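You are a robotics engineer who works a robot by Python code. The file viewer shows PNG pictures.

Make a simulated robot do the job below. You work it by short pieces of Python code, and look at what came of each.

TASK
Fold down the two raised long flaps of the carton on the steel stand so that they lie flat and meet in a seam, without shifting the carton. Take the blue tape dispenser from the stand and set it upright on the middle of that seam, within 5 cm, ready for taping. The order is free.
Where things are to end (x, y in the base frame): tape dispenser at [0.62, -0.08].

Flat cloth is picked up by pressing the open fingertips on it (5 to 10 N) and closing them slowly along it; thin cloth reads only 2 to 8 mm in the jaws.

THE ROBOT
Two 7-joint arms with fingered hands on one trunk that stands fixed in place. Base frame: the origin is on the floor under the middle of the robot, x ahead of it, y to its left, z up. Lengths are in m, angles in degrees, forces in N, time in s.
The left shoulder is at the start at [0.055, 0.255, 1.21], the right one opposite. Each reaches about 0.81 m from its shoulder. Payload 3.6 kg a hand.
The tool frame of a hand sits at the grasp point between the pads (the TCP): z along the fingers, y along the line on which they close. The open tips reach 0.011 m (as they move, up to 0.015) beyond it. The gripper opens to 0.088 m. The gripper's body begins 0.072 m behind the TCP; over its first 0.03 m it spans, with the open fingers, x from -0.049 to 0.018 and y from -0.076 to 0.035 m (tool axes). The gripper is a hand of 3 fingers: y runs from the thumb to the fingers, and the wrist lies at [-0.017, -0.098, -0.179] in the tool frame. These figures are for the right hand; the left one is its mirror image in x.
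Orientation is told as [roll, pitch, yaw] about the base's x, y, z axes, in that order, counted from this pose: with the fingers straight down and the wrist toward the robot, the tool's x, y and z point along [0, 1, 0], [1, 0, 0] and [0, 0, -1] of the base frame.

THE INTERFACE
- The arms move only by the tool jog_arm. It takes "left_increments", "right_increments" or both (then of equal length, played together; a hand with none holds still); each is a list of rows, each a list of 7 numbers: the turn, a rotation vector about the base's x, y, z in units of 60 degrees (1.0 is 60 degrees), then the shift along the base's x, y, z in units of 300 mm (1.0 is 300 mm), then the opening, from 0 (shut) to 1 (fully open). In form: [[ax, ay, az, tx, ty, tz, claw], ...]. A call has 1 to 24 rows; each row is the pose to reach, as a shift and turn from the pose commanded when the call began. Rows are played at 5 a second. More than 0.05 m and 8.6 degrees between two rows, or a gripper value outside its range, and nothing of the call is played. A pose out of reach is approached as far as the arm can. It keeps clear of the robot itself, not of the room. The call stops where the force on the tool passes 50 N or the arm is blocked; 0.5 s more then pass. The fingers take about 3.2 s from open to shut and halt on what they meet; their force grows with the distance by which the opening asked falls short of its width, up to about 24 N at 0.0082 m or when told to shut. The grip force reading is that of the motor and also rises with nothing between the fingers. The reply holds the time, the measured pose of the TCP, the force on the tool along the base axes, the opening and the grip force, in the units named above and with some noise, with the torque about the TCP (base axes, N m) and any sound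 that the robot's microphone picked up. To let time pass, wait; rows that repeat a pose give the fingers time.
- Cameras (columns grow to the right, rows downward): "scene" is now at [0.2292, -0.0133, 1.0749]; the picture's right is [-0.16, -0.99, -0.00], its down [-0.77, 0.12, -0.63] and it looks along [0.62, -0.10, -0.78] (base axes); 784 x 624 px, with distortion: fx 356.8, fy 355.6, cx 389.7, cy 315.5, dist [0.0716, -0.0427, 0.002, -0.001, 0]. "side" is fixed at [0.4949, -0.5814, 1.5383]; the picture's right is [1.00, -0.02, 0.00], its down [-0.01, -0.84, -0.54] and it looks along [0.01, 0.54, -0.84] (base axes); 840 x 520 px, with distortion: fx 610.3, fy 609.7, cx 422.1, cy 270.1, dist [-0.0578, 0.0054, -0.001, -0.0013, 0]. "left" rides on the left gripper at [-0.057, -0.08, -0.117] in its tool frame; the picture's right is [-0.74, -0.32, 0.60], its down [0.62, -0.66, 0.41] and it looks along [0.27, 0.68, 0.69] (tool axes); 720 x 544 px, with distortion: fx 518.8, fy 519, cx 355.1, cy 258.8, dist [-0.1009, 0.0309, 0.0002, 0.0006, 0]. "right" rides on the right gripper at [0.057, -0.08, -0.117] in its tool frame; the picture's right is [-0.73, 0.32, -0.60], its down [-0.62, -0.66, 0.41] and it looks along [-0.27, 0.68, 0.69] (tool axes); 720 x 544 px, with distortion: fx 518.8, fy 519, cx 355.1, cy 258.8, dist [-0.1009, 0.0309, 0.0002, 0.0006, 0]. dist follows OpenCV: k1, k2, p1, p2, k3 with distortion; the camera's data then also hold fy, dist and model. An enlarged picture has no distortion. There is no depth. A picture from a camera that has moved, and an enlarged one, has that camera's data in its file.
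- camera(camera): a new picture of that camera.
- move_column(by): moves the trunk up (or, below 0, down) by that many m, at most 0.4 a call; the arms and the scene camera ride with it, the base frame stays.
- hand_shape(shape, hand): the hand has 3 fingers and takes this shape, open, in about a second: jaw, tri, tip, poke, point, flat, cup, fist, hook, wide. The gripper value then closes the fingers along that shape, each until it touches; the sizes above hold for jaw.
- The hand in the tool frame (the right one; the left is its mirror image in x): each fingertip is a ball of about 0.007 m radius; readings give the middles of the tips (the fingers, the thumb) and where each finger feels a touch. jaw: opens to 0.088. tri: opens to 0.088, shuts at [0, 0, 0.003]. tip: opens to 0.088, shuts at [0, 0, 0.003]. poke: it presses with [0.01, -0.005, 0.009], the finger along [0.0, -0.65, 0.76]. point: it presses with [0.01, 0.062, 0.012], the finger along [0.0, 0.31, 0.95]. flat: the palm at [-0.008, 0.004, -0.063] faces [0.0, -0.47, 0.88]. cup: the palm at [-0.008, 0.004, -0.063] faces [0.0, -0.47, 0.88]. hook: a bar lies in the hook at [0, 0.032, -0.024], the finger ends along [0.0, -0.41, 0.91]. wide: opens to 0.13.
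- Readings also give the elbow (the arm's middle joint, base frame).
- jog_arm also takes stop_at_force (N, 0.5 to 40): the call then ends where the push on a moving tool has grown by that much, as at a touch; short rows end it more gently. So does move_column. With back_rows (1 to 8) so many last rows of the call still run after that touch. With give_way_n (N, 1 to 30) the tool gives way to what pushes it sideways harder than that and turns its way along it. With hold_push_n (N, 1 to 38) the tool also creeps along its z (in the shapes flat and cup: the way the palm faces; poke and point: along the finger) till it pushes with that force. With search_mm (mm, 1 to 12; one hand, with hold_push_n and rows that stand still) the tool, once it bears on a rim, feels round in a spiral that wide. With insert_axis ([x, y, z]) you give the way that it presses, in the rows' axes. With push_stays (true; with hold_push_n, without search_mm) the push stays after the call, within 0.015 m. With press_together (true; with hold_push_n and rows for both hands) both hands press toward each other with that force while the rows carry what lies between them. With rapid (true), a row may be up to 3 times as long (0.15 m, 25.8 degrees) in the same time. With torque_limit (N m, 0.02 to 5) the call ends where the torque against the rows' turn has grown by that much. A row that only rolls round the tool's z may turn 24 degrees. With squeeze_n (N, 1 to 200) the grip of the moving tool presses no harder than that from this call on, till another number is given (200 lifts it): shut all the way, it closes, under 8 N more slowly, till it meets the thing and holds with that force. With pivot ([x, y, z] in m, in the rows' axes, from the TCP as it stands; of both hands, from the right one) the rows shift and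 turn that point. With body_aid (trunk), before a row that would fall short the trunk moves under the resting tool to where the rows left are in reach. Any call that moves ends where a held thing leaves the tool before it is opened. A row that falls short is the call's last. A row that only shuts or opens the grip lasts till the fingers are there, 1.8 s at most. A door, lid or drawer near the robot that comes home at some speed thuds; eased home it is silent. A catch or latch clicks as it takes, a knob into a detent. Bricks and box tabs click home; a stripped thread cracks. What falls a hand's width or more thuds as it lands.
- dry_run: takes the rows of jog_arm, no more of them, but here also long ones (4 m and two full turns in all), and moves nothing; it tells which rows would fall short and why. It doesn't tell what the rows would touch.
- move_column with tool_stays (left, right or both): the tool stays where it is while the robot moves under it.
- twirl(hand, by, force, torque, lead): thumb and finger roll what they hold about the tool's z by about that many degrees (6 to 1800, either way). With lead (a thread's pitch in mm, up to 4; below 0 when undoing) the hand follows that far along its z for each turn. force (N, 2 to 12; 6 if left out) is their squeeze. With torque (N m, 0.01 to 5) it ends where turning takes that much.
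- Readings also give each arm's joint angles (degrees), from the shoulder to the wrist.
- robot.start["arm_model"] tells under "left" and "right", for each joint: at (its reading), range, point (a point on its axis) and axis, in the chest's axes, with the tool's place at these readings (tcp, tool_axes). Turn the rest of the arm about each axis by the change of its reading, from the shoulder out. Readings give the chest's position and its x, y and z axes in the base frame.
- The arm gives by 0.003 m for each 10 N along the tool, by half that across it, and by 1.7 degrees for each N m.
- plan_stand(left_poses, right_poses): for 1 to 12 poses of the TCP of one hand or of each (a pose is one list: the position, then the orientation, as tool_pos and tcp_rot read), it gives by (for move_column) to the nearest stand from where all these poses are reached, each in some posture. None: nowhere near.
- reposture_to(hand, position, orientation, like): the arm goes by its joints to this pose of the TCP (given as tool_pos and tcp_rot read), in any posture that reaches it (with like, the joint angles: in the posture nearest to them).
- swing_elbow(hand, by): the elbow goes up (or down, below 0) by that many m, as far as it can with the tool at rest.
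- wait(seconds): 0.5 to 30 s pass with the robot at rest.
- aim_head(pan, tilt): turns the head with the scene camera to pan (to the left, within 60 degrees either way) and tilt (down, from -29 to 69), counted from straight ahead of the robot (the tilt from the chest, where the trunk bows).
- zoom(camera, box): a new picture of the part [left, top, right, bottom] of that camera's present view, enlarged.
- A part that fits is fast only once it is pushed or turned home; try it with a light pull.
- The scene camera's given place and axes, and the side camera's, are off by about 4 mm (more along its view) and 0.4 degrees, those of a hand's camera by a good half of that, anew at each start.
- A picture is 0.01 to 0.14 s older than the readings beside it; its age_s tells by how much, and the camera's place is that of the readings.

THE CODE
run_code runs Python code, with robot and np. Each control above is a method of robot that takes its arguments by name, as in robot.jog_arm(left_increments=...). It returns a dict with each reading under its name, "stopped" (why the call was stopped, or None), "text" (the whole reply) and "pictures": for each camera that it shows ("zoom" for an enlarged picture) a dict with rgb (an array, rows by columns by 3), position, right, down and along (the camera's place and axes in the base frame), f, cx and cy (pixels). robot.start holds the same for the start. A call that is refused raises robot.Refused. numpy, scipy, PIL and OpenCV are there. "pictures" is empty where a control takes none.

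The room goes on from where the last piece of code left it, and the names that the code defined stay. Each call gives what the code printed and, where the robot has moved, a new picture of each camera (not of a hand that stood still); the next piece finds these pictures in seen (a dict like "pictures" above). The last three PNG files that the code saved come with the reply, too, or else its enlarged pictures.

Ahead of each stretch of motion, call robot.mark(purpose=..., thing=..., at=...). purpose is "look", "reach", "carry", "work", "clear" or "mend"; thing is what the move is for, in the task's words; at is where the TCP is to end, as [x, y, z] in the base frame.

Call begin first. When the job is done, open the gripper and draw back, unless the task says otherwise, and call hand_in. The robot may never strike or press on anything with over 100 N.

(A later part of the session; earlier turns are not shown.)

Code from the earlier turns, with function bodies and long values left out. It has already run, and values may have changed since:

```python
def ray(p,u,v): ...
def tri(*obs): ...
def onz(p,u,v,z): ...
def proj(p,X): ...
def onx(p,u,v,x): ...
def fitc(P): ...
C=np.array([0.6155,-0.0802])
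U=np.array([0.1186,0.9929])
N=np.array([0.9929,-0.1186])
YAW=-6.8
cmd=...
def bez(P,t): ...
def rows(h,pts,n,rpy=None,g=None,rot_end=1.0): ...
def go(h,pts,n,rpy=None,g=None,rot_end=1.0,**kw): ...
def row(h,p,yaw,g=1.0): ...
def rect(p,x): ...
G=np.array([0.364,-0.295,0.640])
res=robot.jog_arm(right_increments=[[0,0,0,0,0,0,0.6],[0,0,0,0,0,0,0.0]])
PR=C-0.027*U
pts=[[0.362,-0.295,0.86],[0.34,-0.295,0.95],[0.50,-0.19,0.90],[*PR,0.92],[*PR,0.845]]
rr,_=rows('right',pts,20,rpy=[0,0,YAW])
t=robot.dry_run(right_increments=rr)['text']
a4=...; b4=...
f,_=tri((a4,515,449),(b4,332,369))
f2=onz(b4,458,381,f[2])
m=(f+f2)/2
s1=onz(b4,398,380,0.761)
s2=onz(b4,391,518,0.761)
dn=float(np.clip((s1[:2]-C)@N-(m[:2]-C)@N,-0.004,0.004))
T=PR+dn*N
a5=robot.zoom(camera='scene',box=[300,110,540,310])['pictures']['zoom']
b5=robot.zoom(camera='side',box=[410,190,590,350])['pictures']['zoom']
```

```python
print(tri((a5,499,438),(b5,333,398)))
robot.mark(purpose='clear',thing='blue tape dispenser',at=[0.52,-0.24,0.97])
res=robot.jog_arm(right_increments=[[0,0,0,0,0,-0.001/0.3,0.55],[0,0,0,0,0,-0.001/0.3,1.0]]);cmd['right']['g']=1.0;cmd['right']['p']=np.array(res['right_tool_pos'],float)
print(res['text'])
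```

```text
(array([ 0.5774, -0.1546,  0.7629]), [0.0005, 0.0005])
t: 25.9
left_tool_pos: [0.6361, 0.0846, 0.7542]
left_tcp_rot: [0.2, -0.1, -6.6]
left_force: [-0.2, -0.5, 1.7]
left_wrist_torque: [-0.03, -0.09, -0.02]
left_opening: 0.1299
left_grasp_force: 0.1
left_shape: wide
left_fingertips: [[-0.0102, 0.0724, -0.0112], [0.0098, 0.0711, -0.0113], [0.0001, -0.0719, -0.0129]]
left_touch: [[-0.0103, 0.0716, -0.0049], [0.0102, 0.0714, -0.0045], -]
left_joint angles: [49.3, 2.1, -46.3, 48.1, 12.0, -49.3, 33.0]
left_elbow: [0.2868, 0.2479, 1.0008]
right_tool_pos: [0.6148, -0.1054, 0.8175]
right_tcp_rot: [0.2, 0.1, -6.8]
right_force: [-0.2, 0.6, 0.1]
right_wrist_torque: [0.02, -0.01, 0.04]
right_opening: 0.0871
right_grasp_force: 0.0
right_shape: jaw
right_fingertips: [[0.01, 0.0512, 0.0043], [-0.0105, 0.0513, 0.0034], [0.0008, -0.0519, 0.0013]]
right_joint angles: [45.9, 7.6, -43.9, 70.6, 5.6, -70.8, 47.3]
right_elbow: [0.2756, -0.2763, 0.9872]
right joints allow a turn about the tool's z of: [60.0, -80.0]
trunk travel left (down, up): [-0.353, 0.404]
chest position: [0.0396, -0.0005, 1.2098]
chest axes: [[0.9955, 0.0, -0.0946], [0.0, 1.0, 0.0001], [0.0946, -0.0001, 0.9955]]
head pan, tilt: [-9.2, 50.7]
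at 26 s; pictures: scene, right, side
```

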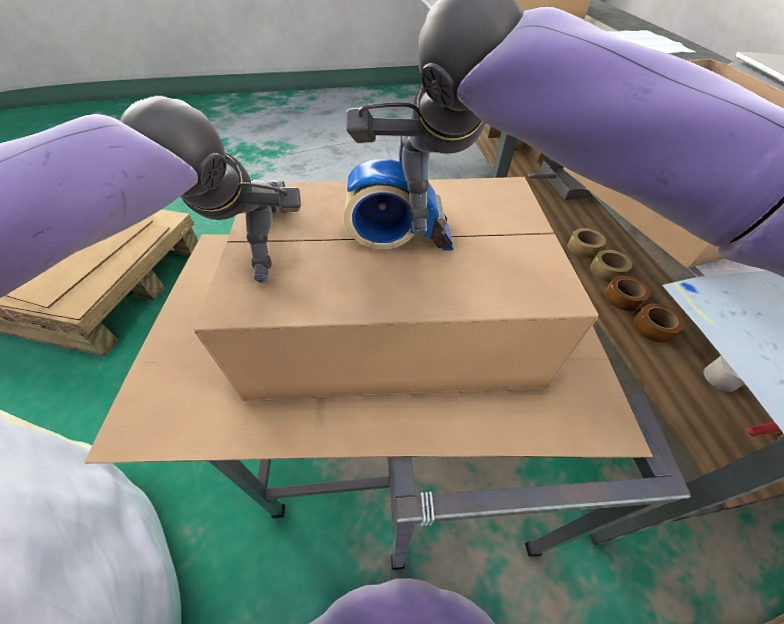

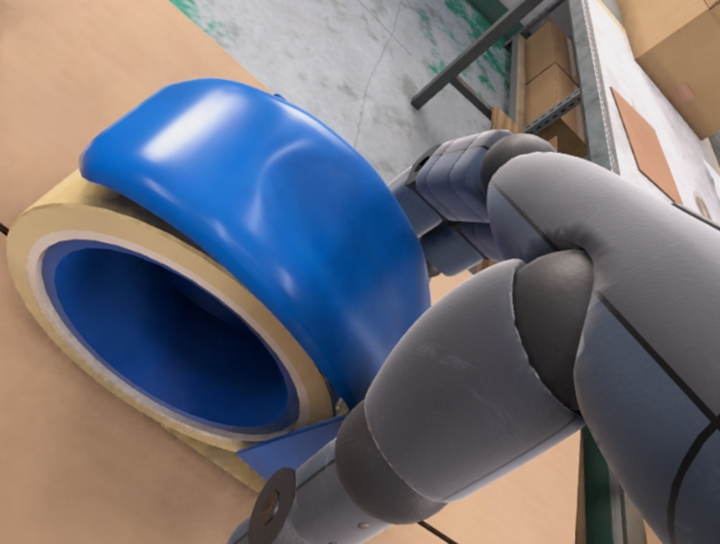

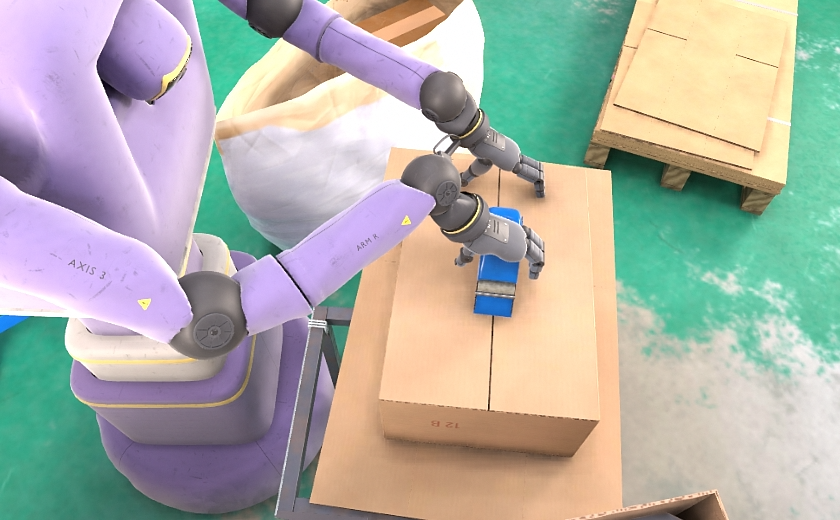

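```python
p=cmd['right']['p'];q=cmd['left']['p']
rr,nr=rows('right',[[p[0],p[1],0.92],[p[0],p[1]-0.01,0.96],[0.52,-0.24,0.97]],12)
lr,nl=rows('left',[[q[0],q[1],0.84],[q[0]-0.02,q[1]+0.03,0.90],[0.54,0.16,0.93]],12)
print((np.array(rr)[:,3:6]*0.3+p).round(3))
t=robot.dry_run(left_increments=lr,right_increments=rr)['text'];print(t)
if t.startswith('every row'):
    res=robot.jog_arm(left_increments=lr,right_increments=rr);print(res['text']);cmd['right']=nr;cmd['left']=nl
    zs=robot.zoom(camera='scene',box=[160,120,640,420])['pictures']['zoom']
    zz=robot.zoom(camera='side',box=[360,300,630,480])['pictures']['zoom']
    b6=robot.zoom(camera='side',box=[410,190,590,350])['pictures']['zoom']
```

```text
[[ 0.615 -0.105  0.823]
 [ 0.615 -0.106  0.837]
 [ 0.614 -0.106  0.859]
 [ 0.613 -0.109  0.886]
 [ 0.608 -0.118  0.916]
 [ 0.596 -0.137  0.94 ]
 [ 0.579 -0.161  0.954]
 [ 0.561 -0.185  0.962]
 [ 0.545 -0.207  0.966]
 [ 0.532 -0.224  0.969]
 [ 0.523 -0.236  0.97 ]
 [ 0.52  -0.24   0.97 ]]
every row is in reach
left fingertips at the last pose, as now bent (base frame): [[0.609, 0.142, 0.944], [0.612, 0.162, 0.944], [0.468, 0.169, 0.946]]
right fingertips at the last pose, as now bent (base frame): [[0.571, -0.237, 0.965], [0.569, -0.257, 0.965], [0.468, -0.235, 0.968]]
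t: 28.7
left_tool_pos: [0.5386, 0.161, 0.9335]
left_tcp_rot: [0.1, 0.1, -6.7]
left_force: [0.1, 0.0, -0.3]
left_wrist_torque: [0.0, 0.0, 0.01]
left_opening: 0.1299
left_grasp_force: 0.1
left_shape: wide
left_fingertips: [[-0.0102, 0.0724, -0.0112], [0.0098, 0.0711, -0.0113], [0.0001, -0.0719, -0.0129]]
left_joint angles: [42.4, 24.7, -37.4, 107.6, 22.4, -89.5, 35.3]
left_elbow: [0.2504, 0.367, 0.9925]
right_tool_pos: [0.5187, -0.2413, 0.9698]
right_tcp_rot: [-0.2, 0.1, -6.9]
right_force: [0.0, 0.3, -0.1]
right_wrist_torque: [-0.01, -0.04, 0.0]
right_opening: 0.0869
right_grasp_force: 0.1
right_shape: jaw
right_fingertips: [[0.01, 0.0512, 0.0043], [-0.0105, 0.0513, 0.0034], [0.0008, -0.0519, 0.0013]]
right_joint angles: [39.2, 30.9, -27.1, 116.3, 22.5, -99.9, 40.5]
right_elbow: [0.2294, -0.4014, 0.9978]
left joints allow a turn about the tool's z of: [200.0, -50.0]
right joints allow a turn about the tool's z of: [30.0, -220.0]
trunk travel left (down, up): [-0.353, 0.404]
chest position: [0.0387, -0.0012, 1.2117]
chest axes: [[0.9956, 0.0, -0.094], [0.0, 1.0, 0.0002], [0.094, -0.0002, 0.9956]]
head pan, tilt: [-9.2, 50.7]
at 29 s; pictures: scene, right, left, side, 050_zoom.png, 051_zoom.png, 052_zoom.png
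```

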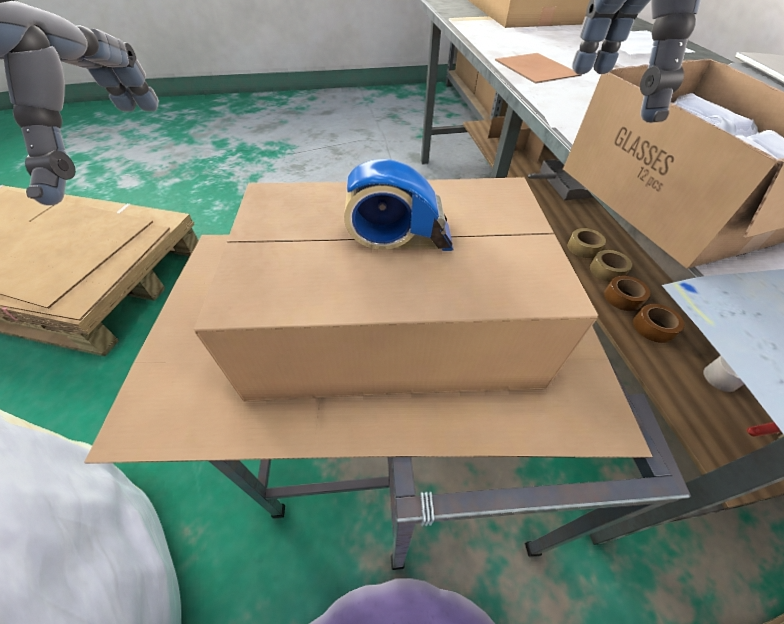

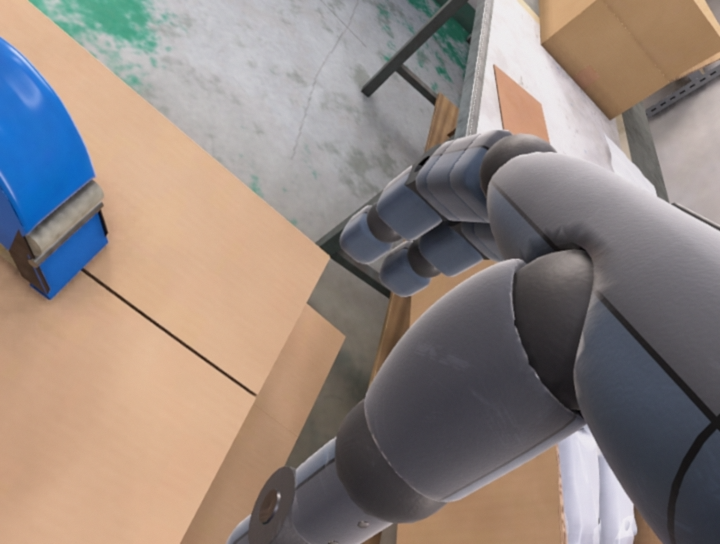

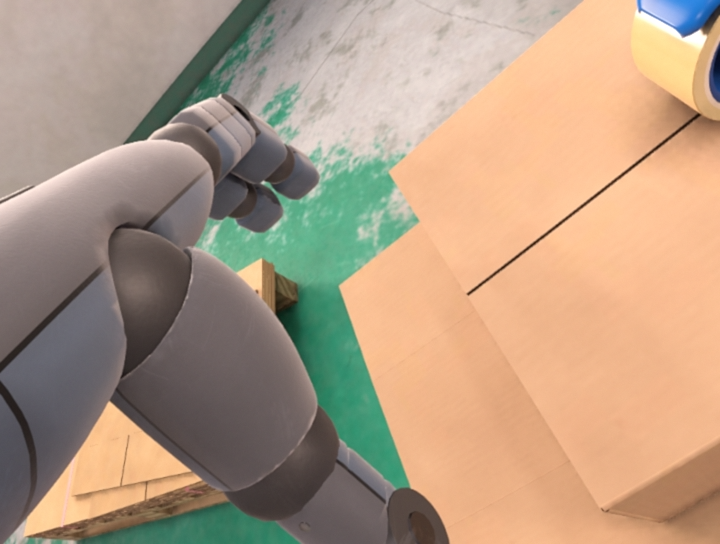

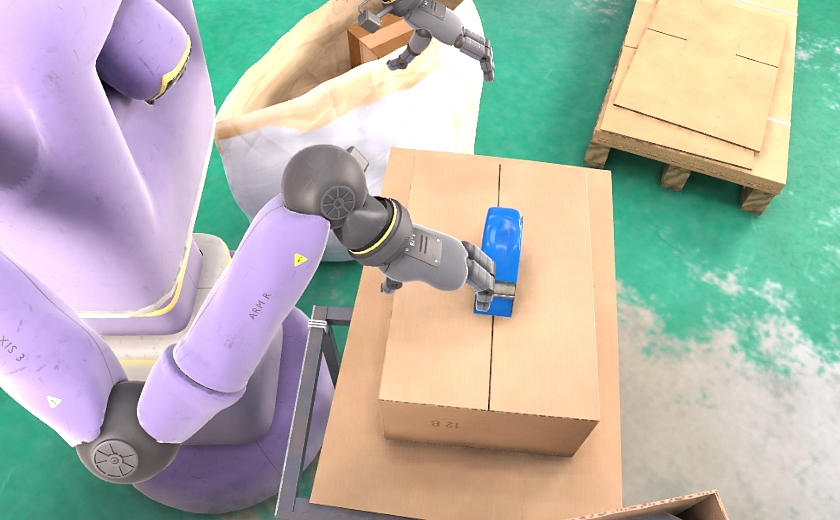

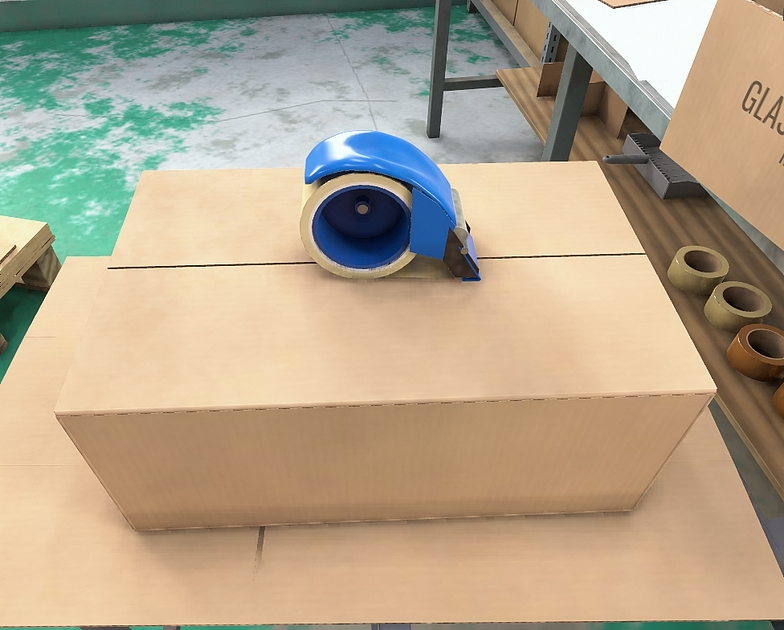

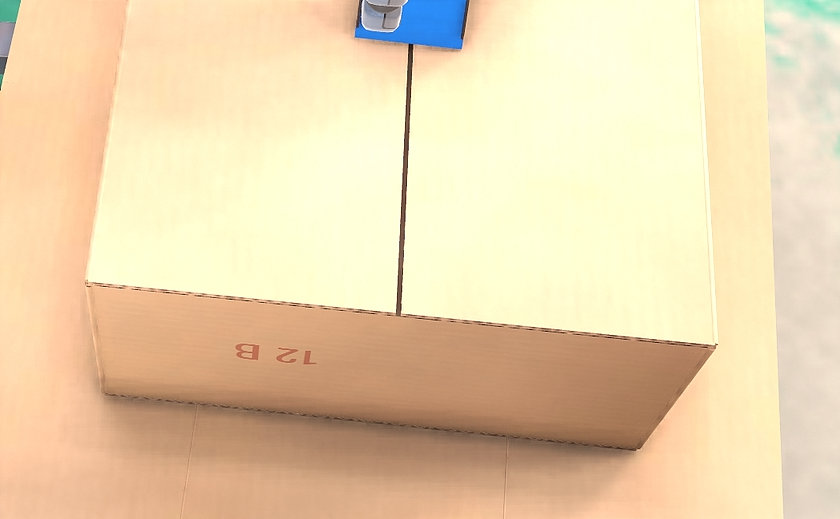

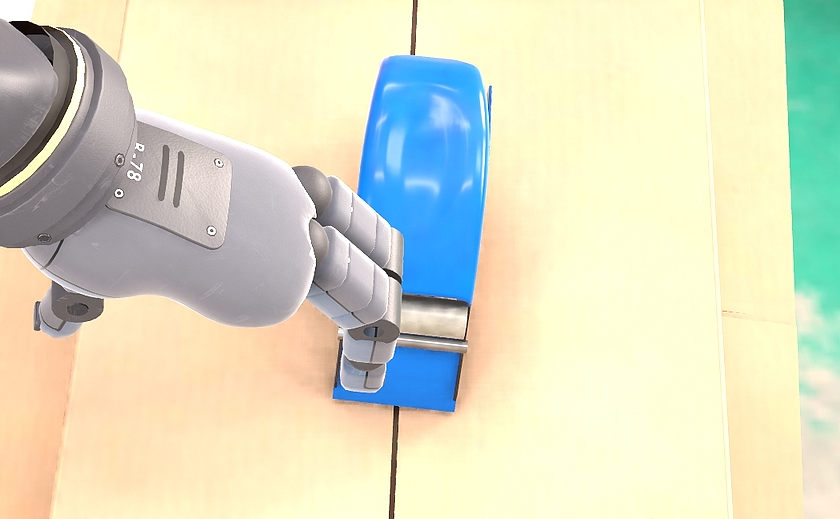

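```python
f,_=tri((zs,481,279),(b6,333,399));f2=onz(b6,455,411,f[2]);m=(f+f2)/2
ctr=m[:2]+0.072*U
print('dispenser centre',ctr,'off target',np.linalg.norm(ctr-[0.62,-0.08]))
print('seam end',tri((zs,646,253),(zz,399,314)))
print('carton corner',tri((zs,716,392),(zz,87,284)),'was [0.4429 -0.2835 0.7594]')
```

```text
dispenser centre [ 0.6128392 -0.0876612] off target 0.01048670787616399
seam end (array([ 0.5891, -0.301 ,  0.7617]), [0.0011, 0.0011])
carton corner (array([ 0.4431, -0.2834,  0.7596]), [0.0008, 0.0008]) was [0.4429 -0.2835 0.7594]
at 29 s; pictures: none, as the robot has not moved
```

Request:
hand_in()

```text
Handed in.
```

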